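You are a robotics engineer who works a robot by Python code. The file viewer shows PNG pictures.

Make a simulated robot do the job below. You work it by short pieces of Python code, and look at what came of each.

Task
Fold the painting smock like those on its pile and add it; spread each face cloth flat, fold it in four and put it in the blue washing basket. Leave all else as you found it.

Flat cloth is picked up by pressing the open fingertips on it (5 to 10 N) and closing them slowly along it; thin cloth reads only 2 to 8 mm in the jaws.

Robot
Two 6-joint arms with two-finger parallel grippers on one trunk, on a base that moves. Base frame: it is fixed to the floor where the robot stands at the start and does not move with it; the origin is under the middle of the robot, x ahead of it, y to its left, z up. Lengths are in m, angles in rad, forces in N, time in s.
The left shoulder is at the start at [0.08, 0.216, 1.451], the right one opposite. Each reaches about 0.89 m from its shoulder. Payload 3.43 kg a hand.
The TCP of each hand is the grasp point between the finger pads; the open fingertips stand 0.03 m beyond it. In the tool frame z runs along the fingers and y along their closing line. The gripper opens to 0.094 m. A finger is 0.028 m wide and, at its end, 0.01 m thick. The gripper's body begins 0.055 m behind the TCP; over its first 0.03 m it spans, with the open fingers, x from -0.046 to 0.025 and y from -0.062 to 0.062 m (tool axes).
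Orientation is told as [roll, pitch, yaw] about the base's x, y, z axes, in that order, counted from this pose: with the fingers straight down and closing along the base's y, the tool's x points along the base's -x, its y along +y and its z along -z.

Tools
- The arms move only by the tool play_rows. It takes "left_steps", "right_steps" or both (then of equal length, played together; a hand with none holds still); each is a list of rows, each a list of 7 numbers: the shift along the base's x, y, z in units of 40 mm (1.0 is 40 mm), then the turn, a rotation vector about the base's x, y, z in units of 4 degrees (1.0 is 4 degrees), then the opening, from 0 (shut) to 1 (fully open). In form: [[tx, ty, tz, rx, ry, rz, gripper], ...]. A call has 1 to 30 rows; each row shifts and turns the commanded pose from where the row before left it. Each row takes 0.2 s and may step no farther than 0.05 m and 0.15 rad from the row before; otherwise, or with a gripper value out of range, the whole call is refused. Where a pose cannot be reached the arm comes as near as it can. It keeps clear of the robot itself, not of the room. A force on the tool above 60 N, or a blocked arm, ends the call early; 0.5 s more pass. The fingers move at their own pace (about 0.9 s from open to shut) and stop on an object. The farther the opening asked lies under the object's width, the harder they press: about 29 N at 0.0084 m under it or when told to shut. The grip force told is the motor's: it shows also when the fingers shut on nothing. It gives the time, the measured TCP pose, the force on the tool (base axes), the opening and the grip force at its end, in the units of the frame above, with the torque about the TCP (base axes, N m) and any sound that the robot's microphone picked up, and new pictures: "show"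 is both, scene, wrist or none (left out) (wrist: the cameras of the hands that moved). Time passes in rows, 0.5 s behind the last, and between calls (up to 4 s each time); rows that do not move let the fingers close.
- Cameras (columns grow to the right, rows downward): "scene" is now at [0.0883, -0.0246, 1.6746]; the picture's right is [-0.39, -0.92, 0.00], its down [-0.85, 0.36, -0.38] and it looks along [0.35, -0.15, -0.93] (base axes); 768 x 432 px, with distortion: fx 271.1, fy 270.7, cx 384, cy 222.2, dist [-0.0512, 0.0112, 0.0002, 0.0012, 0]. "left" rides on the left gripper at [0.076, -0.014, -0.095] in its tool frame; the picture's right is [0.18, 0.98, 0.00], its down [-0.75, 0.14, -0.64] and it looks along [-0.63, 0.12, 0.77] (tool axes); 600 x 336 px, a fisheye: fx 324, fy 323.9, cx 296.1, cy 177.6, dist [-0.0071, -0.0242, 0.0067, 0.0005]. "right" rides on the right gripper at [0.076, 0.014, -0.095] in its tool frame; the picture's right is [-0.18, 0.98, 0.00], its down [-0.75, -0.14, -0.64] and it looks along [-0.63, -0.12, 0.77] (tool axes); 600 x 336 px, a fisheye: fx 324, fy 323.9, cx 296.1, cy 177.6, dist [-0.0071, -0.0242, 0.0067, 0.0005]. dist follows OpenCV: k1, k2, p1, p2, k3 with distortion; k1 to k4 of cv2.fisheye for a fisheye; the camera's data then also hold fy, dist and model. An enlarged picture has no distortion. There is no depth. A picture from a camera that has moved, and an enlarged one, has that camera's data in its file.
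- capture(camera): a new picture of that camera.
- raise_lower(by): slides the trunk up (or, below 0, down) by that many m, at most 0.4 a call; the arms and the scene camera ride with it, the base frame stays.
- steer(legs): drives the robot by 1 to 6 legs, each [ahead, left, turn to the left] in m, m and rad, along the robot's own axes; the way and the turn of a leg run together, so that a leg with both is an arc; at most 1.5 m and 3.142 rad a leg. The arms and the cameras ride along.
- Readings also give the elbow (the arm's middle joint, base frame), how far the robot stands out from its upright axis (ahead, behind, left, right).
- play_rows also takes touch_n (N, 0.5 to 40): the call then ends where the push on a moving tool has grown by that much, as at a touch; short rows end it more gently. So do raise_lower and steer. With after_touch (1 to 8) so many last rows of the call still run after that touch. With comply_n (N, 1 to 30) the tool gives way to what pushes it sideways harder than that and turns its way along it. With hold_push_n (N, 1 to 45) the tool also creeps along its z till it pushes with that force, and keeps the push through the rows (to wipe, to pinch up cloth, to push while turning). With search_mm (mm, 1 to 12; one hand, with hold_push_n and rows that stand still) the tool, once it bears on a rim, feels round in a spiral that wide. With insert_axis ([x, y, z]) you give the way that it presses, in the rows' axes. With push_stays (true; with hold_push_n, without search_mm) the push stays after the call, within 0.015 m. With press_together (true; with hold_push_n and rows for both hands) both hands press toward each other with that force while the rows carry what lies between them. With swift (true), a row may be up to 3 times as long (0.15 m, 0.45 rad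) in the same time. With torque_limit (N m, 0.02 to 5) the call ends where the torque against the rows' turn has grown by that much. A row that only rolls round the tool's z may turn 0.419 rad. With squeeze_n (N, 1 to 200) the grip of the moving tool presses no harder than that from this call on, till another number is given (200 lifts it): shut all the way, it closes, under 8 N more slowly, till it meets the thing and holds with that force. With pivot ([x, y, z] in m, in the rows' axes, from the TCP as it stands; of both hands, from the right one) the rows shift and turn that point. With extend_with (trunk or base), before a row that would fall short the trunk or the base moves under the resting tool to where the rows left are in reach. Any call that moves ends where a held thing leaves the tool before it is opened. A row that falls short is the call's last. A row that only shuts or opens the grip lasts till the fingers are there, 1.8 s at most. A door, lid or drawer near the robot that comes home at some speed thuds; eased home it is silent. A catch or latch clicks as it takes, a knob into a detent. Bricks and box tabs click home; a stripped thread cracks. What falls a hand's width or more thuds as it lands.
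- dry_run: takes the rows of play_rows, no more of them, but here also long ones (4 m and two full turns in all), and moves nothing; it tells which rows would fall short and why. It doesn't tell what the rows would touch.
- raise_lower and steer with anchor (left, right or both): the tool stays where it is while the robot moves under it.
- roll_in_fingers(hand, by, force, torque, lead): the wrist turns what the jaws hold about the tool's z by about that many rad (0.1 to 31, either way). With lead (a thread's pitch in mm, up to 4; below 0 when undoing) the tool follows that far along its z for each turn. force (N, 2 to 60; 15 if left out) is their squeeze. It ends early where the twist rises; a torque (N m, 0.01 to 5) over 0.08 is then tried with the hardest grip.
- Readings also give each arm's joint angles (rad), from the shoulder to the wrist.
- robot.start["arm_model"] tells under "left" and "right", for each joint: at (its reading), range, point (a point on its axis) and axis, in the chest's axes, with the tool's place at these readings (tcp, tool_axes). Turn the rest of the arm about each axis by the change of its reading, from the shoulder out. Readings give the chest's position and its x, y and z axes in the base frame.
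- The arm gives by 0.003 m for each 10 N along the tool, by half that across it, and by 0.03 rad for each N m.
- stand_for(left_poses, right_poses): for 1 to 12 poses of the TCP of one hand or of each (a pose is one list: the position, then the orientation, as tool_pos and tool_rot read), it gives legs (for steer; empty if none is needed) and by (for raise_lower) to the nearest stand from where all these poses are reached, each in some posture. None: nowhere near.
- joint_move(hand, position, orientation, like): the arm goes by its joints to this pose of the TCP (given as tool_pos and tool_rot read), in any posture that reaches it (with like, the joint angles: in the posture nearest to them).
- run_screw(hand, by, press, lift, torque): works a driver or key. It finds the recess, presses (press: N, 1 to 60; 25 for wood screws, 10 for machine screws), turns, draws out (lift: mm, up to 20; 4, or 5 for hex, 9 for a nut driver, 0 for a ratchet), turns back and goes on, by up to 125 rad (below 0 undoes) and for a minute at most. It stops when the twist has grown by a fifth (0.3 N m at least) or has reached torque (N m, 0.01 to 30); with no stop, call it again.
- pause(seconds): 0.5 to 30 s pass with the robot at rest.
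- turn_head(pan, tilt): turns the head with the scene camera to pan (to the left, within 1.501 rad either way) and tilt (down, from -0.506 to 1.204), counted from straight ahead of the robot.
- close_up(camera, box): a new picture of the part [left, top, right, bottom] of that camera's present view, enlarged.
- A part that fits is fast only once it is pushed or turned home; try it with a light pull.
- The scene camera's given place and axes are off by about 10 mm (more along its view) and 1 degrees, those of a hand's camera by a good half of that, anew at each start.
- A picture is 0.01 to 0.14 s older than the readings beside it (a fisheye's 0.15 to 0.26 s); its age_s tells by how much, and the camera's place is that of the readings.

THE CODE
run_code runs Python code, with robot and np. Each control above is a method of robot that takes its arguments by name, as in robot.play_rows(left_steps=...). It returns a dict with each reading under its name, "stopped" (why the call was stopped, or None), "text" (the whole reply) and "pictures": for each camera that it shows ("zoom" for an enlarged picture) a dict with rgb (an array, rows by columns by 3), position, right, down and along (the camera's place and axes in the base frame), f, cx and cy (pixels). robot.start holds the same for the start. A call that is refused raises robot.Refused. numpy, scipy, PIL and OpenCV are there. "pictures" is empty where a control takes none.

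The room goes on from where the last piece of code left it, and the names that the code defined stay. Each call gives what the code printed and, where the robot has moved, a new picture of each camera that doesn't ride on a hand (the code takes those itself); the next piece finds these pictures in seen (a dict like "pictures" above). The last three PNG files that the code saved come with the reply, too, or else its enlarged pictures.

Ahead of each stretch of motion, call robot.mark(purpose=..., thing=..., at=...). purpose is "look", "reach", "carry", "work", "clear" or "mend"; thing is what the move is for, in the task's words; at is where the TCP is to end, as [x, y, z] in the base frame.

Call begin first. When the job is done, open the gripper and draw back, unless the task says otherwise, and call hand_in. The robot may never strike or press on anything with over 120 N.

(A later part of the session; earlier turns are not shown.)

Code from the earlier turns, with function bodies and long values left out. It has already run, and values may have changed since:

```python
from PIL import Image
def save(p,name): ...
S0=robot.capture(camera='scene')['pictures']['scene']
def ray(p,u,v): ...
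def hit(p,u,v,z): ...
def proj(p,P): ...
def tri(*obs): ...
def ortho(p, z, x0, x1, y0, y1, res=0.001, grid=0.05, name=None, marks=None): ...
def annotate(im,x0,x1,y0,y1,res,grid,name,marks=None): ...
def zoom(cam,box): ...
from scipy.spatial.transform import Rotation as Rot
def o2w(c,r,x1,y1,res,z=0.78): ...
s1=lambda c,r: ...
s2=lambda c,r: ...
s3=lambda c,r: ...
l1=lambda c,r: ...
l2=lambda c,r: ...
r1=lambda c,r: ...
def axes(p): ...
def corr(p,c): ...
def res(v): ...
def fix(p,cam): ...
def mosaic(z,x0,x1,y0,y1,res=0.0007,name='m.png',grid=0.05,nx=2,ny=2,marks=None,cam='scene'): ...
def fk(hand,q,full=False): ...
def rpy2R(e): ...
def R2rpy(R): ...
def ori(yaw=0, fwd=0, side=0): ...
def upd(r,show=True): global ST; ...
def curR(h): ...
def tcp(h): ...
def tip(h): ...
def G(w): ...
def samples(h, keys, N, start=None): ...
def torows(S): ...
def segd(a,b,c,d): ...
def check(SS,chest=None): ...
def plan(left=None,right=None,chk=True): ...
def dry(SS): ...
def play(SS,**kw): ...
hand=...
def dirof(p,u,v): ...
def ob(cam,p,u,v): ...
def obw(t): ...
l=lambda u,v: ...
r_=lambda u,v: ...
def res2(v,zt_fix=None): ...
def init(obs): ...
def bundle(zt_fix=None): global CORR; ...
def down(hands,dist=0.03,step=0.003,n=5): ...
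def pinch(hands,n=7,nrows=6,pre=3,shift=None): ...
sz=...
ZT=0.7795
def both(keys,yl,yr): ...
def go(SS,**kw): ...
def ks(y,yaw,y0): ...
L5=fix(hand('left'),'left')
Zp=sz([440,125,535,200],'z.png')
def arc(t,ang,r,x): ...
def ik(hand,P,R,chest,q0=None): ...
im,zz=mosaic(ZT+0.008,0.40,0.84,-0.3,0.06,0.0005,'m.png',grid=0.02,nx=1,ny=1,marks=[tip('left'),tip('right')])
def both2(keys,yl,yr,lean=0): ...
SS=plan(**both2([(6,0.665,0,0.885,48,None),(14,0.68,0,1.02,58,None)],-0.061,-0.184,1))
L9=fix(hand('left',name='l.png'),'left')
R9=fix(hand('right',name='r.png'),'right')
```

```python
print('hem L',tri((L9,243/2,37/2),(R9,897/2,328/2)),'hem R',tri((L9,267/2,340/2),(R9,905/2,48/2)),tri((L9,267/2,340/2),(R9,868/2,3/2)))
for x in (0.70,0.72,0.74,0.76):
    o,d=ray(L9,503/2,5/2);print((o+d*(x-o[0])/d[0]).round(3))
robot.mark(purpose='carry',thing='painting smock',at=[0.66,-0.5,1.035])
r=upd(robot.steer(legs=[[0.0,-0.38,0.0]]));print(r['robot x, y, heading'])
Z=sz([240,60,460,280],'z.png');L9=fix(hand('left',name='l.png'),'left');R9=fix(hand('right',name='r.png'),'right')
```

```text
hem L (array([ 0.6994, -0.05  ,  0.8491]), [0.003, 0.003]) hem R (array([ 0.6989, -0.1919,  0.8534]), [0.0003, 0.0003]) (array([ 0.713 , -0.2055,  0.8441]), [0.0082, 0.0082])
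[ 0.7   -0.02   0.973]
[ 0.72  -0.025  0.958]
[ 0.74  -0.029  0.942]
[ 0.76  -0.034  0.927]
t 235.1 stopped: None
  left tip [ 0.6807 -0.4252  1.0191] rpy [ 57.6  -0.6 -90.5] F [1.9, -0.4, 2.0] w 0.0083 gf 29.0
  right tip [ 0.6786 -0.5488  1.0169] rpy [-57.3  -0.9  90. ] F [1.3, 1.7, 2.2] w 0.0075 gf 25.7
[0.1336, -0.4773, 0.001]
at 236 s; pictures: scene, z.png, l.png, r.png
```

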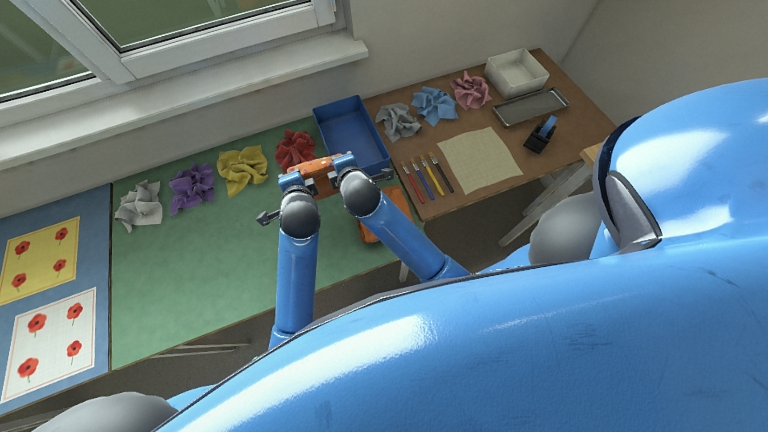

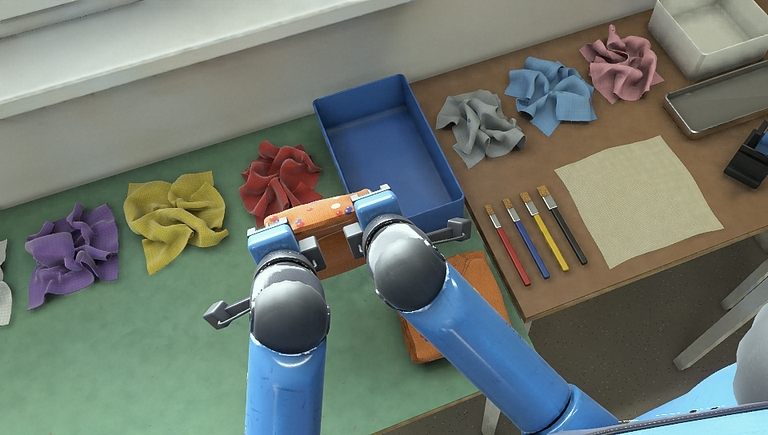

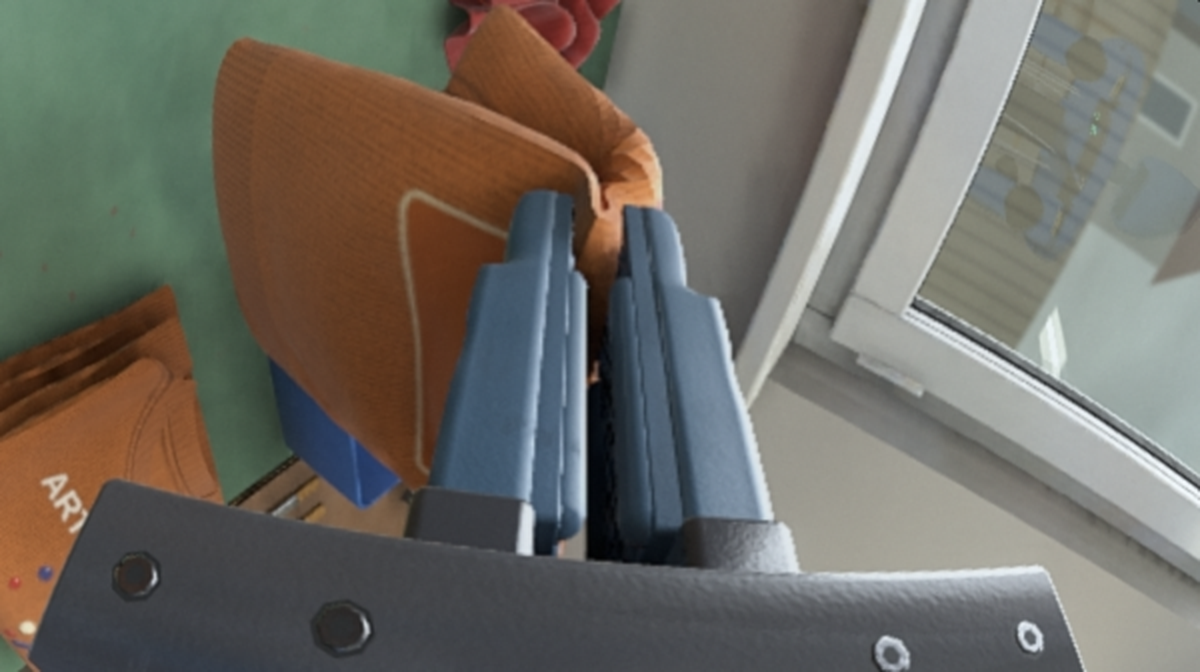

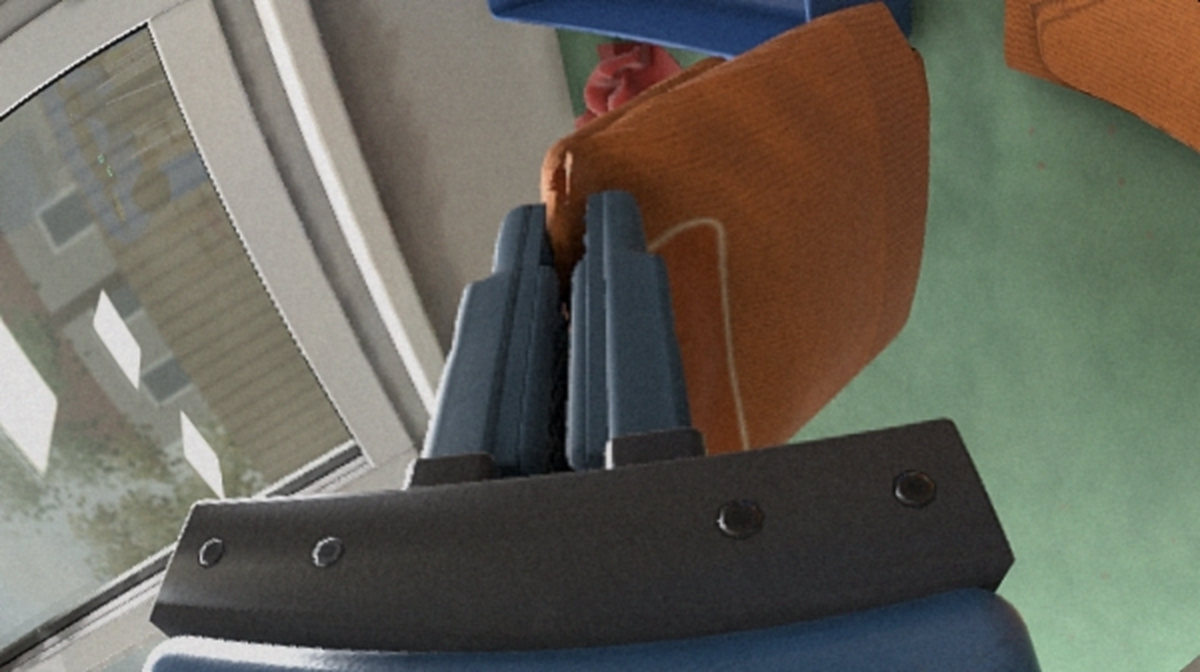

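```python
print('blue mid',tri((Zp,412,246),(L9,44/2,574/2)),'white',tri((Zp,482,277),(L9,27/2,628/2)),'red small',tri((Zp,416,277),(L9,14/2,583/2)))
print('hem corner top smock L',tri((Zp,172,135),(L9,178/2,318/2)),'bottom',tri((Zp,152,154),(L9,168/2,285/2)))
Zb0=fix(robot.start['pictures']['scene'],'scene')
Zb=sz([305,88,400,190],'z.png')
a=ortho(Z,0.82,0.42,0.76,-0.8,-0.46,0.0005);b=ortho(Zp,0.82,0.42,0.76,-0.8,-0.46,0.0005)
annotate(a,0.42,0.76,-0.8,-0.46,0.0005,0.02,'os.png');annotate(b,0.42,0.76,-0.8,-0.46,0.0005,0.02,'op.png')
```

```text
blue mid (array([ 0.5398, -0.6162,  0.8313]), [0.0014, 0.0014]) white (array([ 0.5092, -0.6405,  0.8301]), [0.0018, 0.0018]) red small (array([ 0.5227, -0.6086,  0.8301]), [0.0015, 0.0015])
hem corner top smock L (array([ 0.6716, -0.5488,  0.8074]), [0.0021, 0.0021]) bottom (array([ 0.6801, -0.546 ,  0.7814]), [0.0018, 0.0018])
at 236 s; pictures: z.png, os.png, op.png
```

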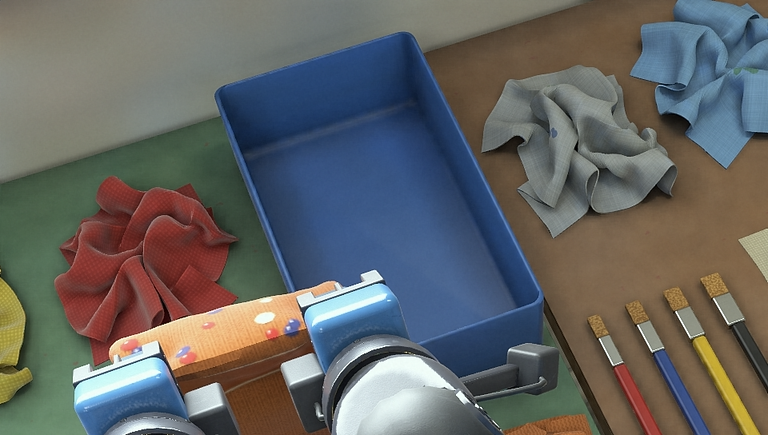

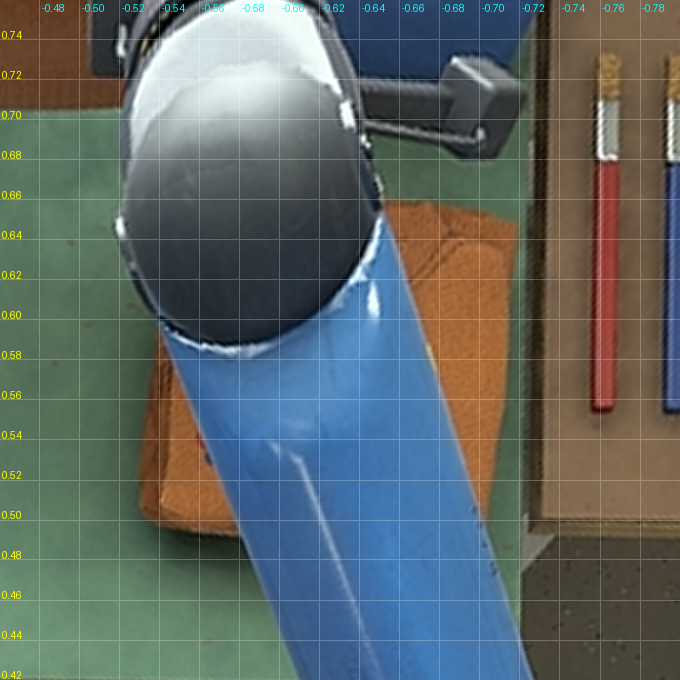

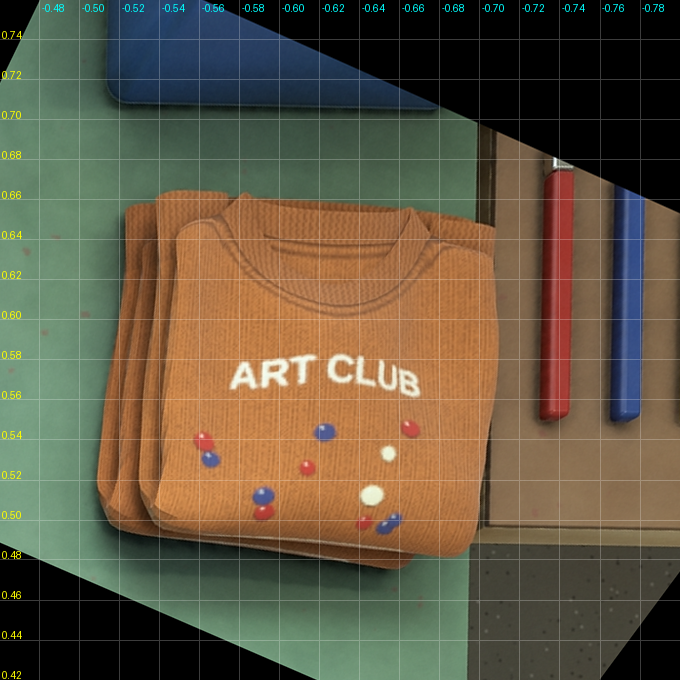

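```python
def pair(keys,half,lean=1):
    # keys: row,x,y,z,yaw,fwd,grip ; both hands side by side
    out={'left':[],'right':[]}
    for t,x,y,z,yaw,f,g in keys:
        Rz=Rot.from_euler('z',yaw,degrees=True).as_matrix()
        for h,s in(('left',1),('right',-1)):
            out[h].append((t,np.array([x,y,z])+Rz@[0,s*half,0],Rz@ori(-90*s,f,-s*lean),g))
    return out
robot.mark(purpose='carry',thing='painting smock',at=[0.49,-0.56,0.862])
SS=plan(**pair([(10,0.665,-0.632,1.012,-5,58,None),(14,0.655,-0.633,0.978,-5,56,None),(18,0.60,-0.629,0.938,-5,55,None),(22,0.55,-0.624,0.893,-5,54,None),(28,0.507,-0.620,0.845,-5,52,None)],0.0617));go(SS)
Z=sz([335,160,440,270],'z.png');L9=fix(hand('left',name='l.png'),'left');R9=fix(hand('right',name='r.png'),'right')
```

```text
left max step 0.021 m 0.013 rad unreached [] camlow 0.896 q [-1.16 -0.16  0.    1.74 -0.84 -1.18 -0.32]
right max step 0.021 m 0.012 rad unreached [] camlow 0.896 q [-0.27 -0.67  0.    2.07 -0.5  -0.58 -0.91]
arm axes gap min 0.125 at 0
left hand would fall short: row 22, 23, 24, 25, 26, 27 (row 22: the arm would meet the robot's body; short by 0.006 m and 0.0 rad; no clear posture reaches the last pose from here; it does with the base -0.1 m ahead and 0.0 to the left; it does with the tool turned by [-0.157, 0.017, -0.209] rad about the base axes; with extend_with the robot looks for a place from which the rows are in reach)
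Traceback (most recent call last):
  File "code70", line 11, in <module>
    SS=plan(**pair([(10,0.665,-0.632,1.012,-5,58,None),(14,0.655,-0.633,0.978,-5,56,None),(18,0.60,-0.629,0.938,-5,55,None),(22,0.55,-0.624,0.893,-5,54,None),(28,0.507,-0.620,0.845,-5,52,None)],0.0617));go(SS)
                                                                                                                                                                                                           ~~^^^^
  File "code20", line 6, in go
    raise RuntimeError('not in reach')
RuntimeError: not in reach
at 236 s; pictures: scene
```

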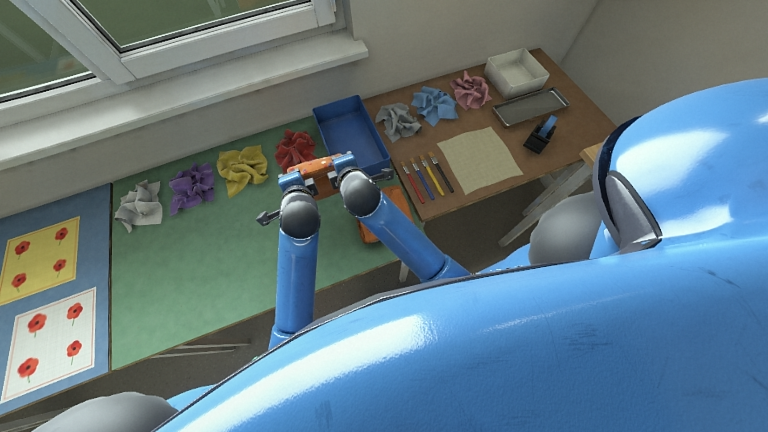

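```python
r=upd(robot.steer(legs=[[-0.02,-0.145,0.0]]));print(r['robot x, y, heading'])
SS=plan(**pair([(6,0.657,-0.633,0.98,-5,52,None),(11,0.60,-0.629,0.938,-5,49,None),(15,0.55,-0.624,0.893,-5,46,None),(21,0.507,-0.620,0.845,-5,44,None)],0.0617));go(SS)
Z=sz([290,160,400,280],'z.png');L9=fix(hand('left',name='l.png'),'left');R9=fix(hand('right',name='r.png'),'right')
```

```text
t 238.0 stopped: None
  left tip [ 0.6611 -0.561   1.0186] rpy [ 57.6  -0.9 -90.5] F [0.4, 0.0, 1.4] w 0.0083 gf 28.9
  right tip [ 0.6592 -0.6845  1.0172] rpy [-57.3  -0.6  89.9] F [2.0, 1.9, 0.9] w 0.0075 gf 25.7
[0.1087, -0.6211, -0.004]
left max step 0.018 m 0.030 rad unreached [] camlow 0.909 q [-0.72 -0.4   0.    2.01 -0.49 -1.   -0.8 ]
right max step 0.018 m 0.028 rad unreached [] camlow 0.909 q [-0.83 -0.38  0.    2.   -0.63 -1.16 -0.53]
arm axes gap min 0.125 at 0
every row is in reach
t 243.8 stopped: None
  left tip [ 0.5127 -0.5615  0.8464] rpy [ 44.1  -0.7 -95.4] F [-0.3, 0.5, 4.7] w 0.0083 gf 29.1
  right tip [ 0.5019 -0.6838  0.8456] rpy [-44.3  -1.2  85.3] F [3.4, 1.3, 3.6] w 0.0078 gf 26.1
at 246 s; pictures: scene, z.png, l.png, r.png
```

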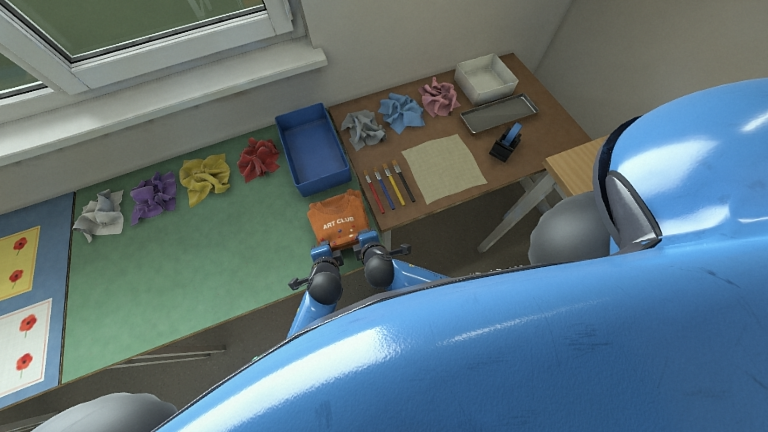

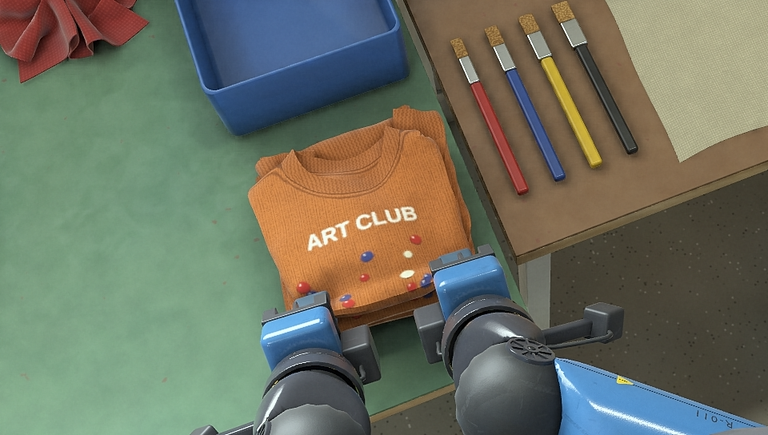

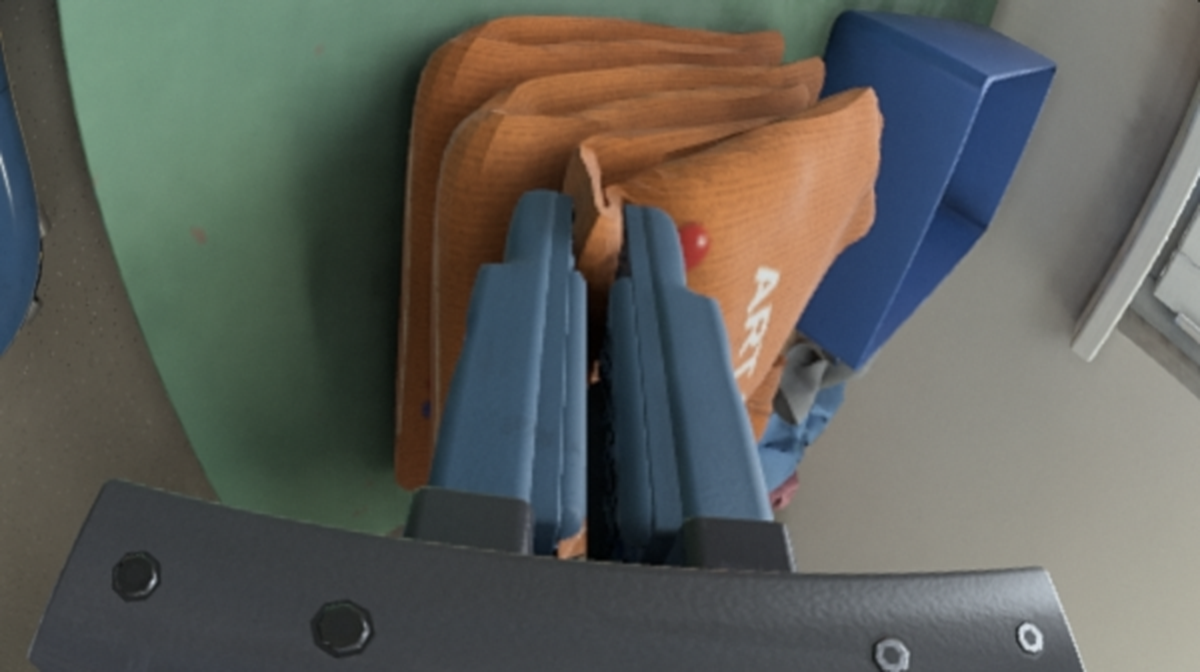

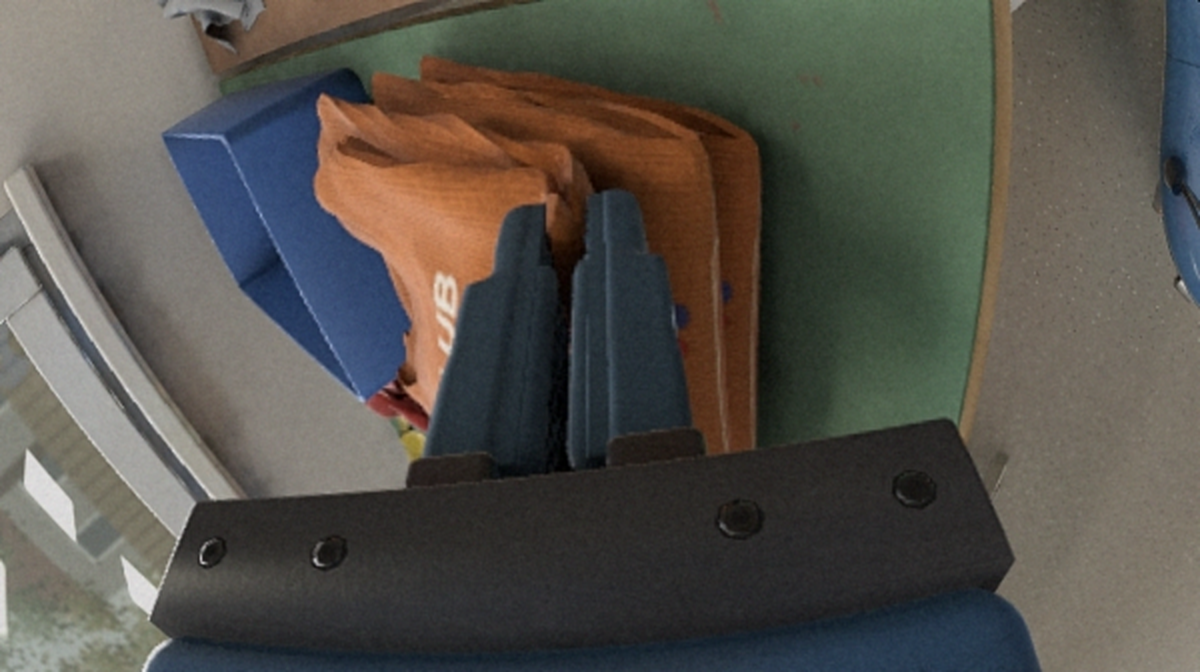

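```python
robot.mark(purpose='clear',thing='painting smock',at=[0.45,-0.55,0.89])
SS=plan(**pair([(2,0.507,-0.622,0.840,-5,44,G(0.012)),(5,0.512,-0.622,0.847,-5,44,G(0.034)),(6,0.512,-0.622,0.847,-5,44,None),(11,0.468,-0.618,0.856,-5,40,None),(14,0.46,-0.617,0.875,-5,32,None)],0.0617));go(SS)
Z=sz([290,160,400,280],'z.png');L9=fix(hand('left',name='l.png'),'left');R9=fix(hand('right',name='r.png'),'right')
```

```text
left max step 0.012 m 0.062 rad unreached [] camlow 0.904 q [-0.73 -0.42  0.    2.21 -0.32 -1.33 -0.92]
right max step 0.012 m 0.062 rad unreached [] camlow 0.904 q [-0.87 -0.39  0.    2.19 -0.44 -1.46 -0.64]
arm axes gap min 0.125 at 0
every row is in reach
t 250.6 stopped: None
  left tip [ 0.4642 -0.5553  0.8743] rpy [ 31.9  -0.9 -95.5] F [1.2, 0.8, 1.2] w 0.0338 gf 0.1
  right tip [ 0.4534 -0.6784  0.8746] rpy [-31.9  -0.8  85.4] F [1.4, -0.3, 2.8] w 0.0343 gf 0.1
at 251 s; pictures: scene, z.png, l.png, r.png
```

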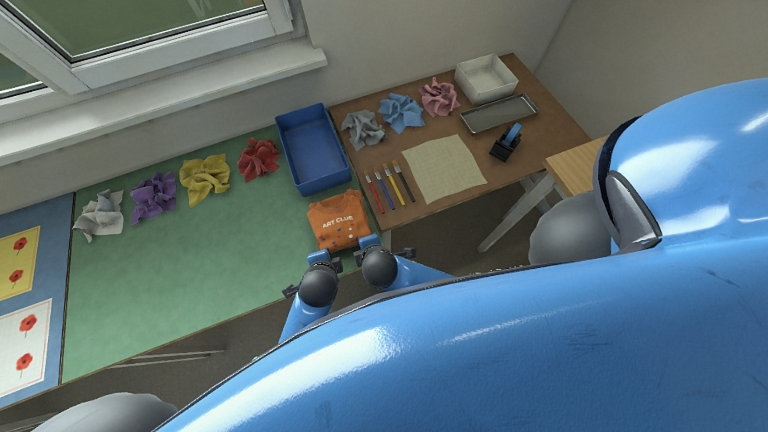

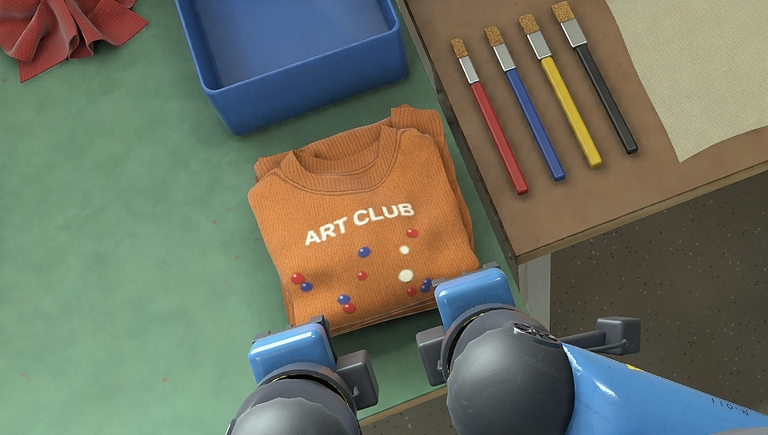

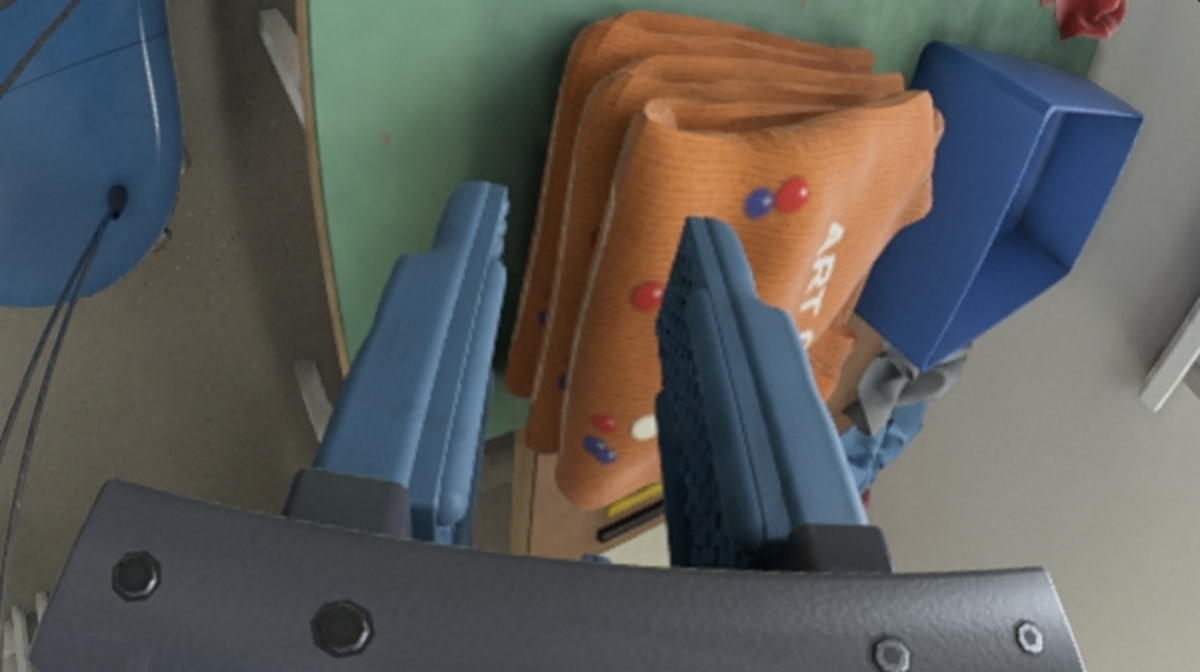

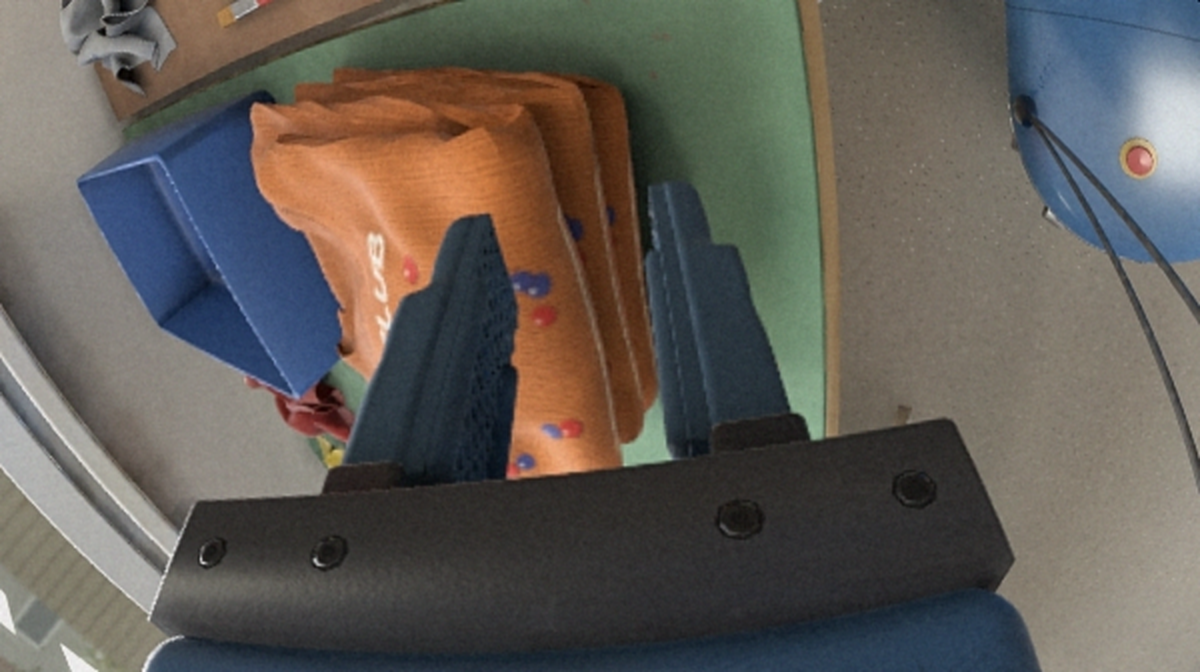

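```python
print('red A',tri((Z,298,278),(L9,792/2,193/2)),'white',tri((Z,405,276),(L9,645/2,428/2)),'red R',tri((Z,412,233),(R9,410/2,270/2)),'red B',tri((Z,349,308),(L9,647/2,296/2),(R9,571/2,428/2)))
print('A',tri((Z,310,238),(L9,831/2,238/2)),'B',tri((Z,408,209),(R9,376/2,243/2)))
ortho(Z,0.845,0.42,0.76,-0.8,-0.46,0.0005,0.02,'os.png')
Zq=sz([400,130,490,210],'z.png');Zr=sz([225,128,295,190],'z2.png')
```

```text
red A (array([ 0.5369, -0.5596,  0.8638]), [0.0014, 0.0014]) white (array([ 0.5032, -0.6425,  0.8628]), [0.0006, 0.0006]) red R (array([ 0.5337, -0.6601,  0.8669]), [0.0014, 0.0014]) red B (array([ 0.4968, -0.5891,  0.8577]), [0.0016, 0.0011, 0.0011])
A (array([ 0.566 , -0.5806,  0.8643]), [0.0003, 0.0003]) B (array([ 0.5595, -0.6645,  0.8589]), [0.0016, 0.0016])
at 251 s; pictures: os.png, z.png, z2.png
```

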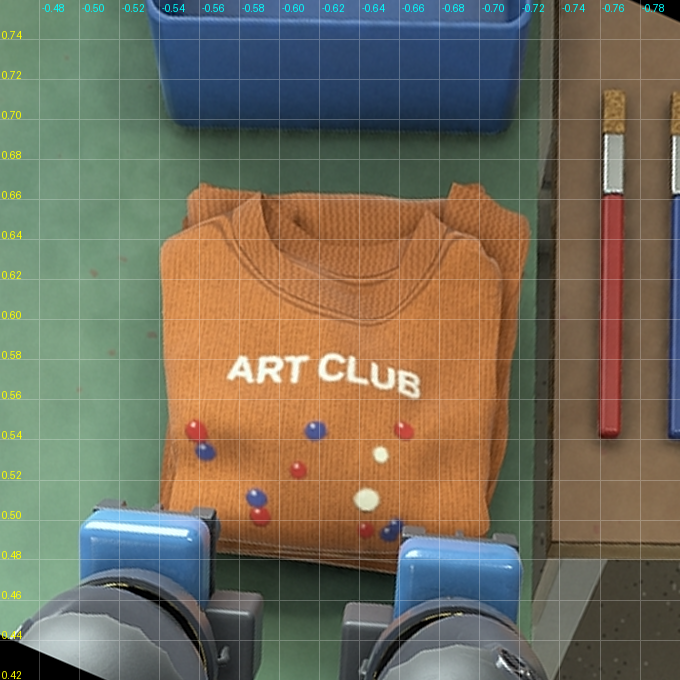

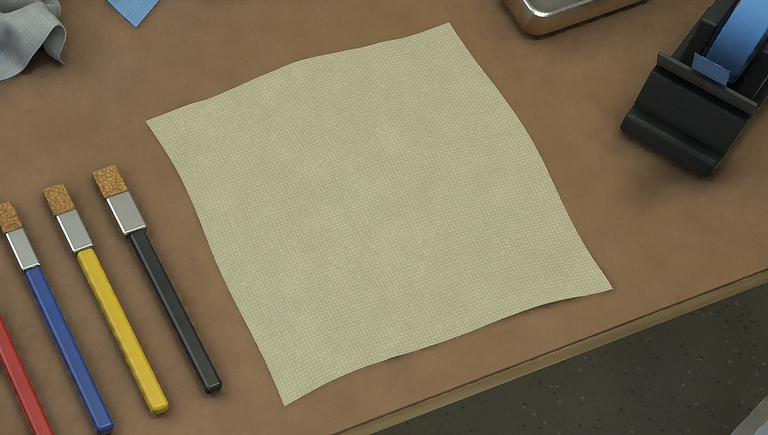

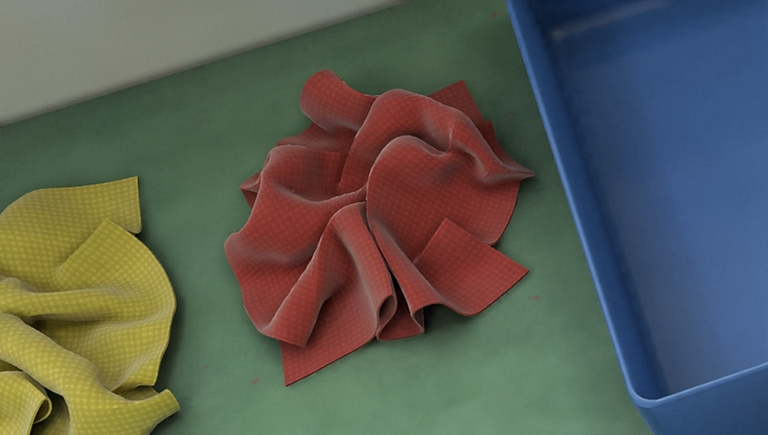

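```python
Z0r=fix(Image and zz[0],'scene') if 0 else None
Zr=sz([225,128,295,190],'z2.png');Zy=sz([170,145,240,207],'z3.png')
a=ortho(Zr,0.784,0.83,1.11,-0.55,-0.33,0.0003);b=ortho(Zy,0.784,0.83,1.11,-0.33,-0.11,0.0003)
annotate(np.concatenate([b,a],1),0.83,1.11,-0.55,-0.11,0.0003,0.02,'os.png')
Zk=sz([265,95,365,205],'z.png')
```

```text
at 251 s; pictures: z3.png, os.png, z.png
```

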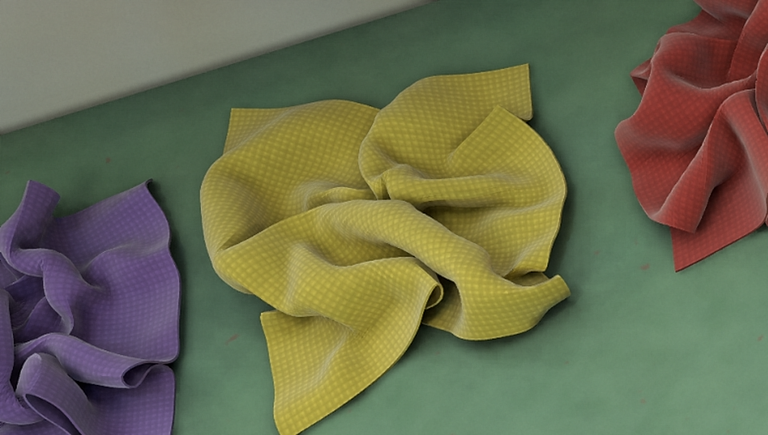

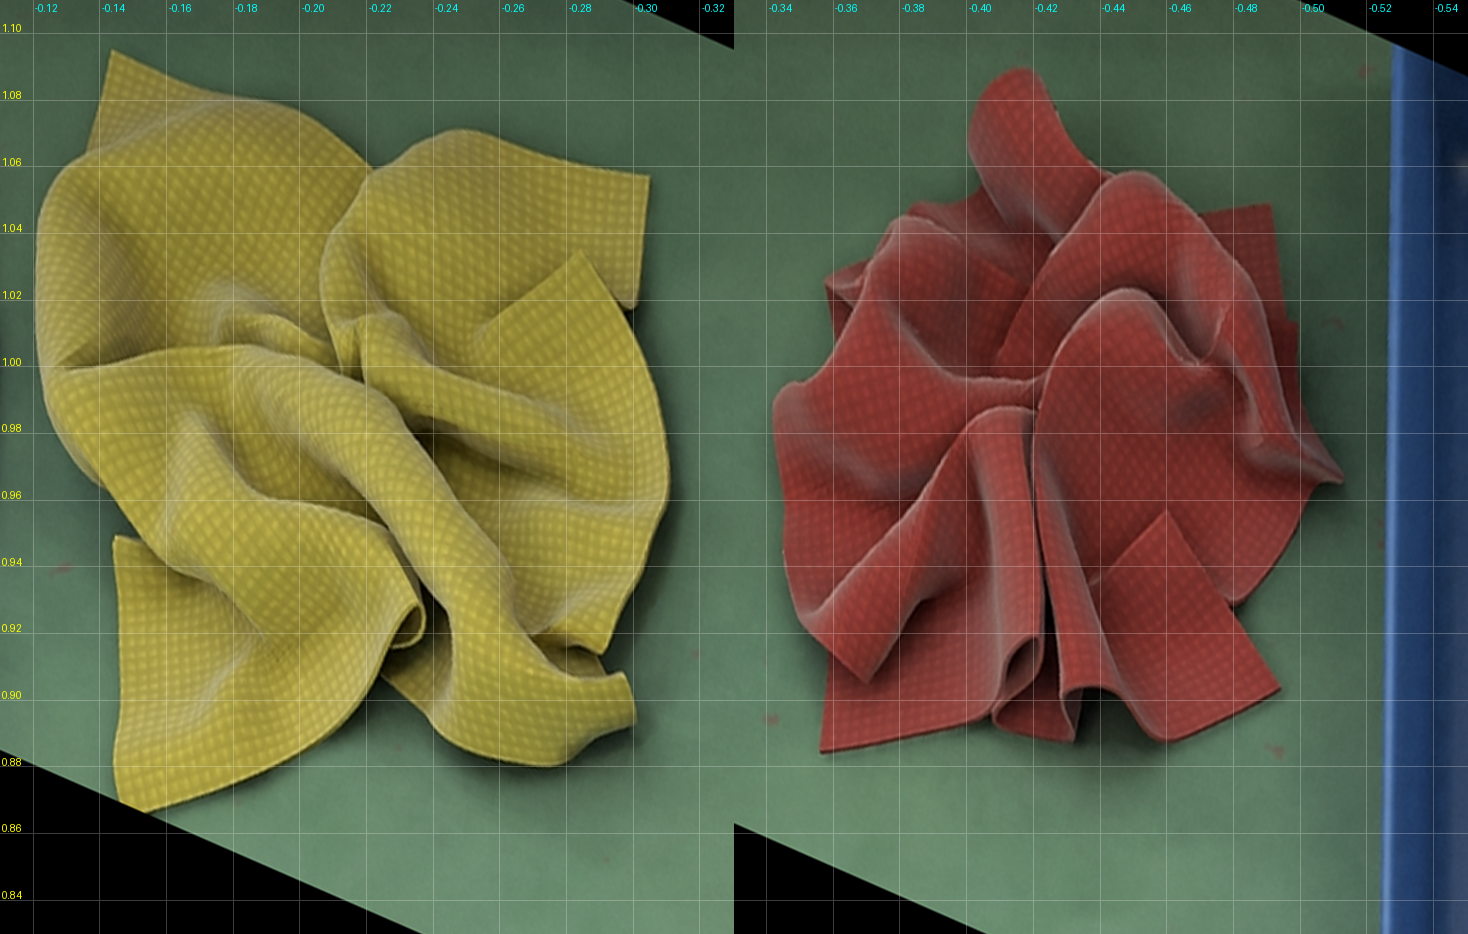

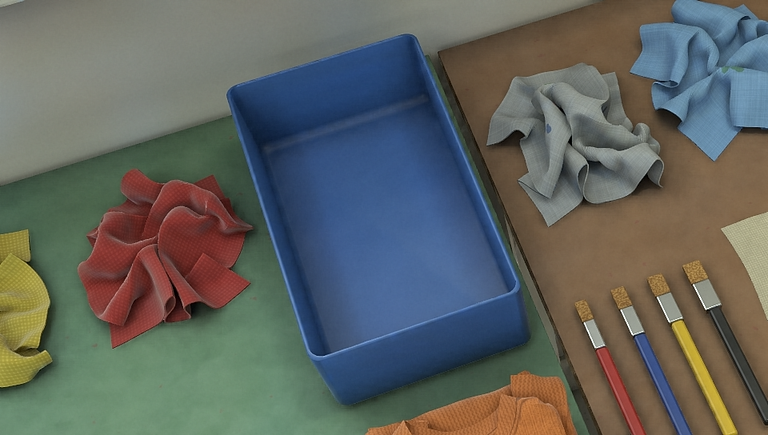

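```python
Sc=fix(S0,'scene')
for n,a,b in(('FL',(823,136),(229,88)),('FR',(897,114),(413,34)),('NR',(969,210),(521,288)),('NL',(886,238),(311,358))): print(n,tri((Sc,a[0]/2,a[1]/2),(Zk,*b)))
print('bottom NL',hit(Zk,345,404,ZT),'NR',hit(Zk,528,342,ZT),'floor FL',hit(Zk,263,152,ZT+.004),'FR',hit(Zk,428,100,ZT+.004))
Sn=fix(robot.capture(camera='scene')['pictures']['scene'],'scene')
print('sill corner',tri((Sc,934/2,33/2),(Sn,328,57)),tri((Sc,933/2,44/2),(Sn,327,64)))
# red near corners from two scene views
Z6=fix(zoom('scene',[225,128,295,190]),'scene')
print(hit(Zr,286,385,ZT+.002),hit(Zr,529,271,ZT+.002))
for bx,zc in((0.21,1.31),(0.21,1.28),(0.22,1.30)):
    ch=np.array([bx,-0.38,zc])
    print(bx,zc,[round(ik(h,np.array(p)-0.03*R[:,2],R,ch)[1]*1000) for h,p,R in(('left',[0.895,-0.372,0.782],ori(-60)),('right',[0.905,-0.478,0.782],ori(60)),('left',[0.56,-0.25,0.782],ori(-90)),('left',[0.68,-0.25,0.782],ori(-90)),('right',[0.68,-0.38,0.782],ori(0)))])
```

```text
FL (array([ 1.0704, -0.5434,  0.8548]), [0.0023, 0.0023])
FR (array([ 1.0657, -0.7278,  0.8554]), [0.0004, 0.0004])
NR (array([ 0.7474, -0.7246,  0.8474]), [0.0007, 0.0007])
NL (array([ 0.7527, -0.5346,  0.8444]), [0.0014, 0.0014])
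bottom NL [ 0.74128641 -0.54077933  0.7795    ] NR [ 0.73574709 -0.71715563  0.7795    ] floor FL [ 1.05651652 -0.54518374  0.7835    ] FR [ 1.05286263 -0.72187483  0.7835    ]
sill corner (array([ 1.0842, -0.7925,  1.0087]), [0.003, 0.003]) (array([ 1.0636, -0.7805,  1.0001]), [0.0028, 0.0028])
[ 0.88672499 -0.35531432  0.7815    ] [ 0.90521483 -0.4935444   0.7815    ]
0.21 1.31 [15, 6, 0, 0, 0]
0.21 1.28 [6, 0, 2, 0, 0]
0.22 1.3 [5, 0, 0, 0, 0]
at 251 s; pictures: 336_zoom.png
```

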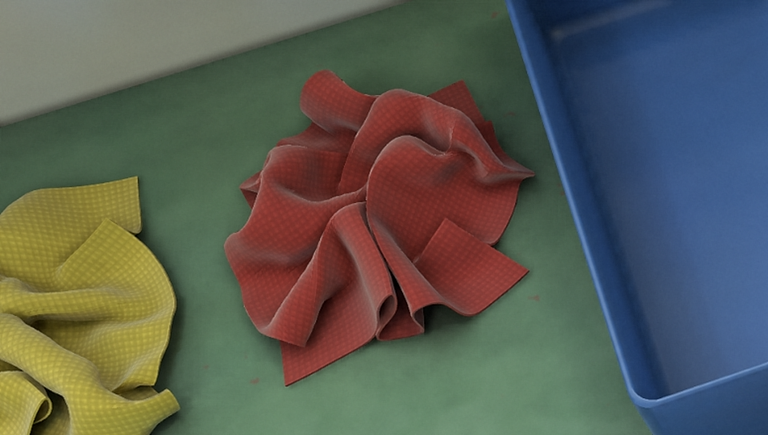

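```python
print('column front',[hit(L5,196/2,60/2,z).round(3) for z in (0.3,0.4)])
robot.mark(purpose='reach',thing='red face cloth',at=[0.885,-0.379,0.85])
SS=plan(left=[(5,[0.50,-0.55,0.925],ori(-75,28),None),(17,[0.755,-0.585,0.955],ori(0,6),G(0.028))],right=[(5,[0.49,-0.69,0.925],ori(70,28),None),(17,[0.735,-0.745,0.975],ori(0,8),G(0.028))]);go(SS)
r=upd(robot.steer(legs=[[0.12,0.225,0.0]]));print(r['robot x, y, heading'])
r=upd(robot.raise_lower(by=-0.085))
L9=fix(hand('left',name='l.png'),'left');R9=fix(hand('right',name='r.png'),'right')
```

```text
column front [array([ 0.087, -0.126,  0.3  ]), array([ 0.133, -0.099,  0.4  ])]
left max step 0.031 m 0.152 rad unreached [] camlow 0.954 q [-0.32  0.67  0.    1.21 -0.03 -1.78  0.31]
right max step 0.031 m 0.143 rad unreached [] camlow 0.955 q [-0.18  0.55  0.    1.5  -0.03 -1.91  0.17]
arm axes gap min 0.126 at 0
every row is in reach
Traceback (most recent call last):
  File "code76", line 4, in <module>
    SS=plan(left=[(5,[0.50,-0.55,0.925],ori(-75,28),None),(17,[0.755,-0.585,0.955],ori(0,6),G(0.028))],right=[(5,[0.49,-0.69,0.925],ori(70,28),None),(17,[0.735,-0.745,0.975],ori(0,8),G(0.028))]);go(SS)
                                                                                                                                                                                                   ~~^^^^
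  File "code20", line 5, in go
    if 'every row' in r['text']: return play(SS,**kw)
                                        ~~~~^^^^^^^^^
  File "code11", line 66, in play
    r=robot.play_rows(**{h+'_steps':v[i:i+30] for h,v in rows.items()},**kw);upd(r)
Refused: row 10 steps farther than a row can; nothing moved
at 251 s; pictures: scene
```

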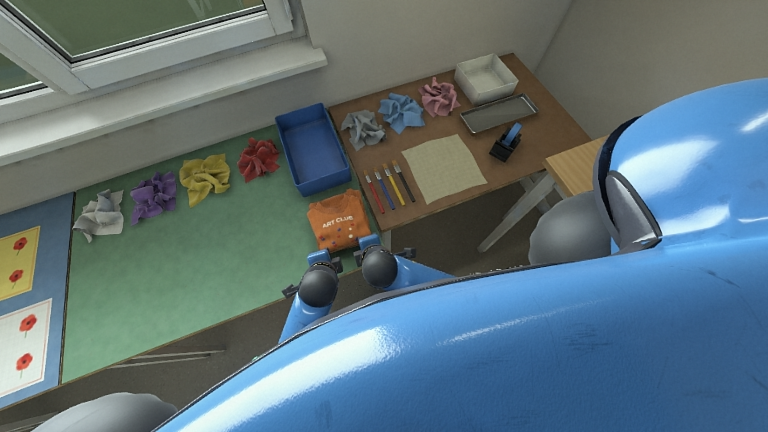

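```python
SS=plan(left=[(5,[0.50,-0.55,0.925],ori(-75,28),None),(19,[0.755,-0.585,0.955],ori(0,6),G(0.028))],right=[(5,[0.49,-0.69,0.925],ori(70,28),None),(19,[0.735,-0.745,0.975],ori(0,8),G(0.028))]);go(SS)
r=upd(robot.steer(legs=[[0.12,0.225,0.0]]));print(r['robot x, y, heading'])
r=upd(robot.raise_lower(by=-0.085))
L9=fix(hand('left',name='l.png'),'left');R9=fix(hand('right',name='r.png'),'right')
```

```text
left max step 0.027 m 0.130 rad unreached [] camlow 0.954 q [-0.32  0.67  0.    1.21 -0.03 -1.78  0.31]
right max step 0.026 m 0.122 rad unreached [] camlow 0.955 q [-0.18  0.55  0.    1.5  -0.03 -1.91  0.17]
arm axes gap min 0.126 at 0
every row is in reach
t 254.6 stopped: None
  left tip [ 0.7558 -0.5853  0.955 ] rpy [-0.2 -5.8  0.3] F [-0.1, 0.5, 1.9] w 0.0278 gf 0.1
  right tip [ 0.736  -0.7455  0.9742] rpy [ 0. -8.  0.] F [2.7, 2.6, 0.7] w 0.0283 gf 0.0
t 257.1 stopped: None
  left tip [ 0.8782 -0.3587  0.9547] rpy [-0.2 -5.9  0.3] F [0.4, -1.7, 0.5] w 0.0278 gf 0.1
  right tip [ 0.8582 -0.5193  0.9742] rpy [-0.1 -8.   0.1] F [1.2, 0.7, 1.1] w 0.0283 gf 0.0
[0.2315, -0.3954, -0.001]
t 258.7 stopped: None
  left tip [ 0.8775 -0.3604  0.8706] rpy [-0.2 -5.9  0.2] F [-0.3, -0.4, 0.5] w 0.0278 gf 0.0
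  right tip [ 0.8576 -0.5199  0.8898] rpy [ 0.  -8.1  0. ] F [1.7, 0.8, 2.7] w 0.0283 gf 0.0
at 259 s; pictures: scene, l.png, r.png
```

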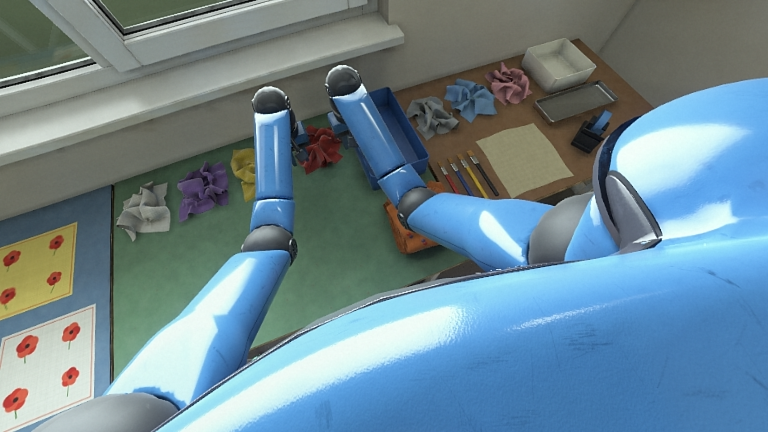

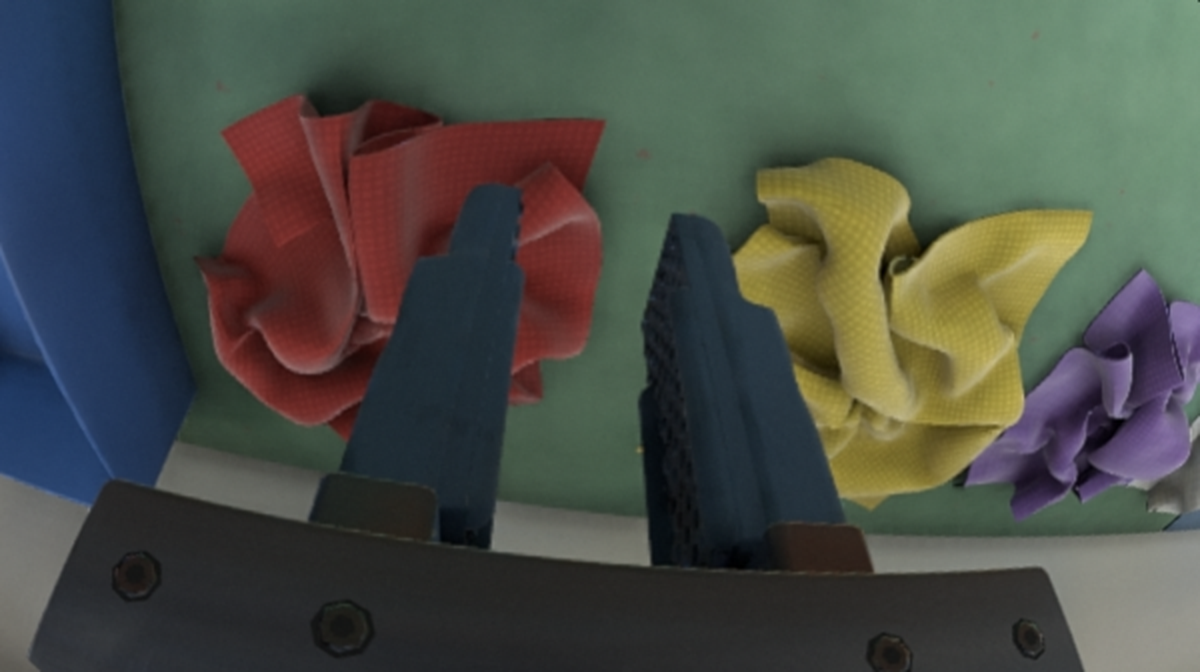

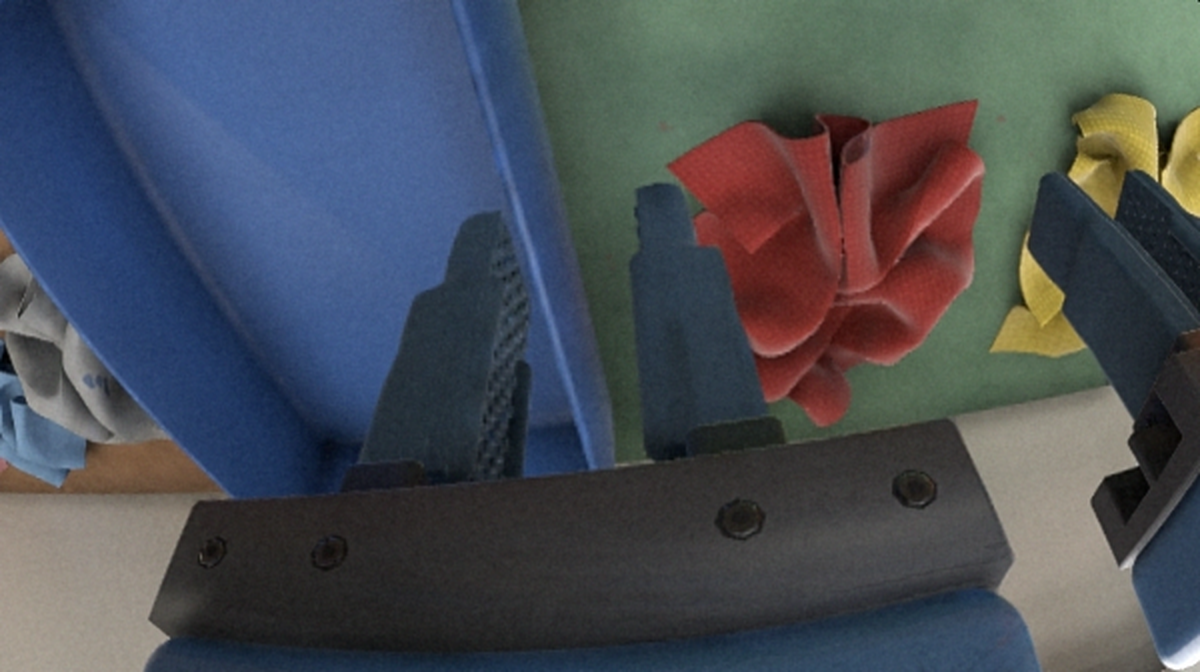

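```python
print('C1',tri((L9,605/2,121/2),(R9,977/2,100/2),(Zr,286,385)))
print('C2',tri((L9,222/2,132/2),(R9,668/2,167/2),(Zr,529,271)))
print('fold tip',tri((L9,551/2,163/2),(R9,966/2,148/2),(Zr,306,345)))
print('pleat R',tri((L9,302/2,95/2),(R9,757/2,121/2),(Zr,468,315)))
print('patch back',tri((L9,279/2,247/2),(R9,751/2,252/2),(Zr,447,219)))
a=ortho(L9,0.782,0.85,0.97,-0.52,-0.32,0.0002);annotate(a,0.85,0.97,-0.52,-0.32,0.0002,0.01,'ol.png')
```

```text
C1 (array([ 0.8866, -0.3553,  0.7823]), [0.0002, 0.0004, 0.0005])
C2 (array([ 0.9065, -0.4927,  0.7814]), [0.0004, 0.0014, 0.0012])
fold tip (array([ 0.8967, -0.3717,  0.7991]), [0.0013, 0.0041, 0.0047])
pleat R (array([ 0.8878, -0.4562,  0.7862]), [0.0003, 0.001, 0.001])
patch back (array([ 0.9403, -0.4634,  0.8023]), [0.0006, 0.001, 0.0013])
at 259 s; pictures: ol.png
```

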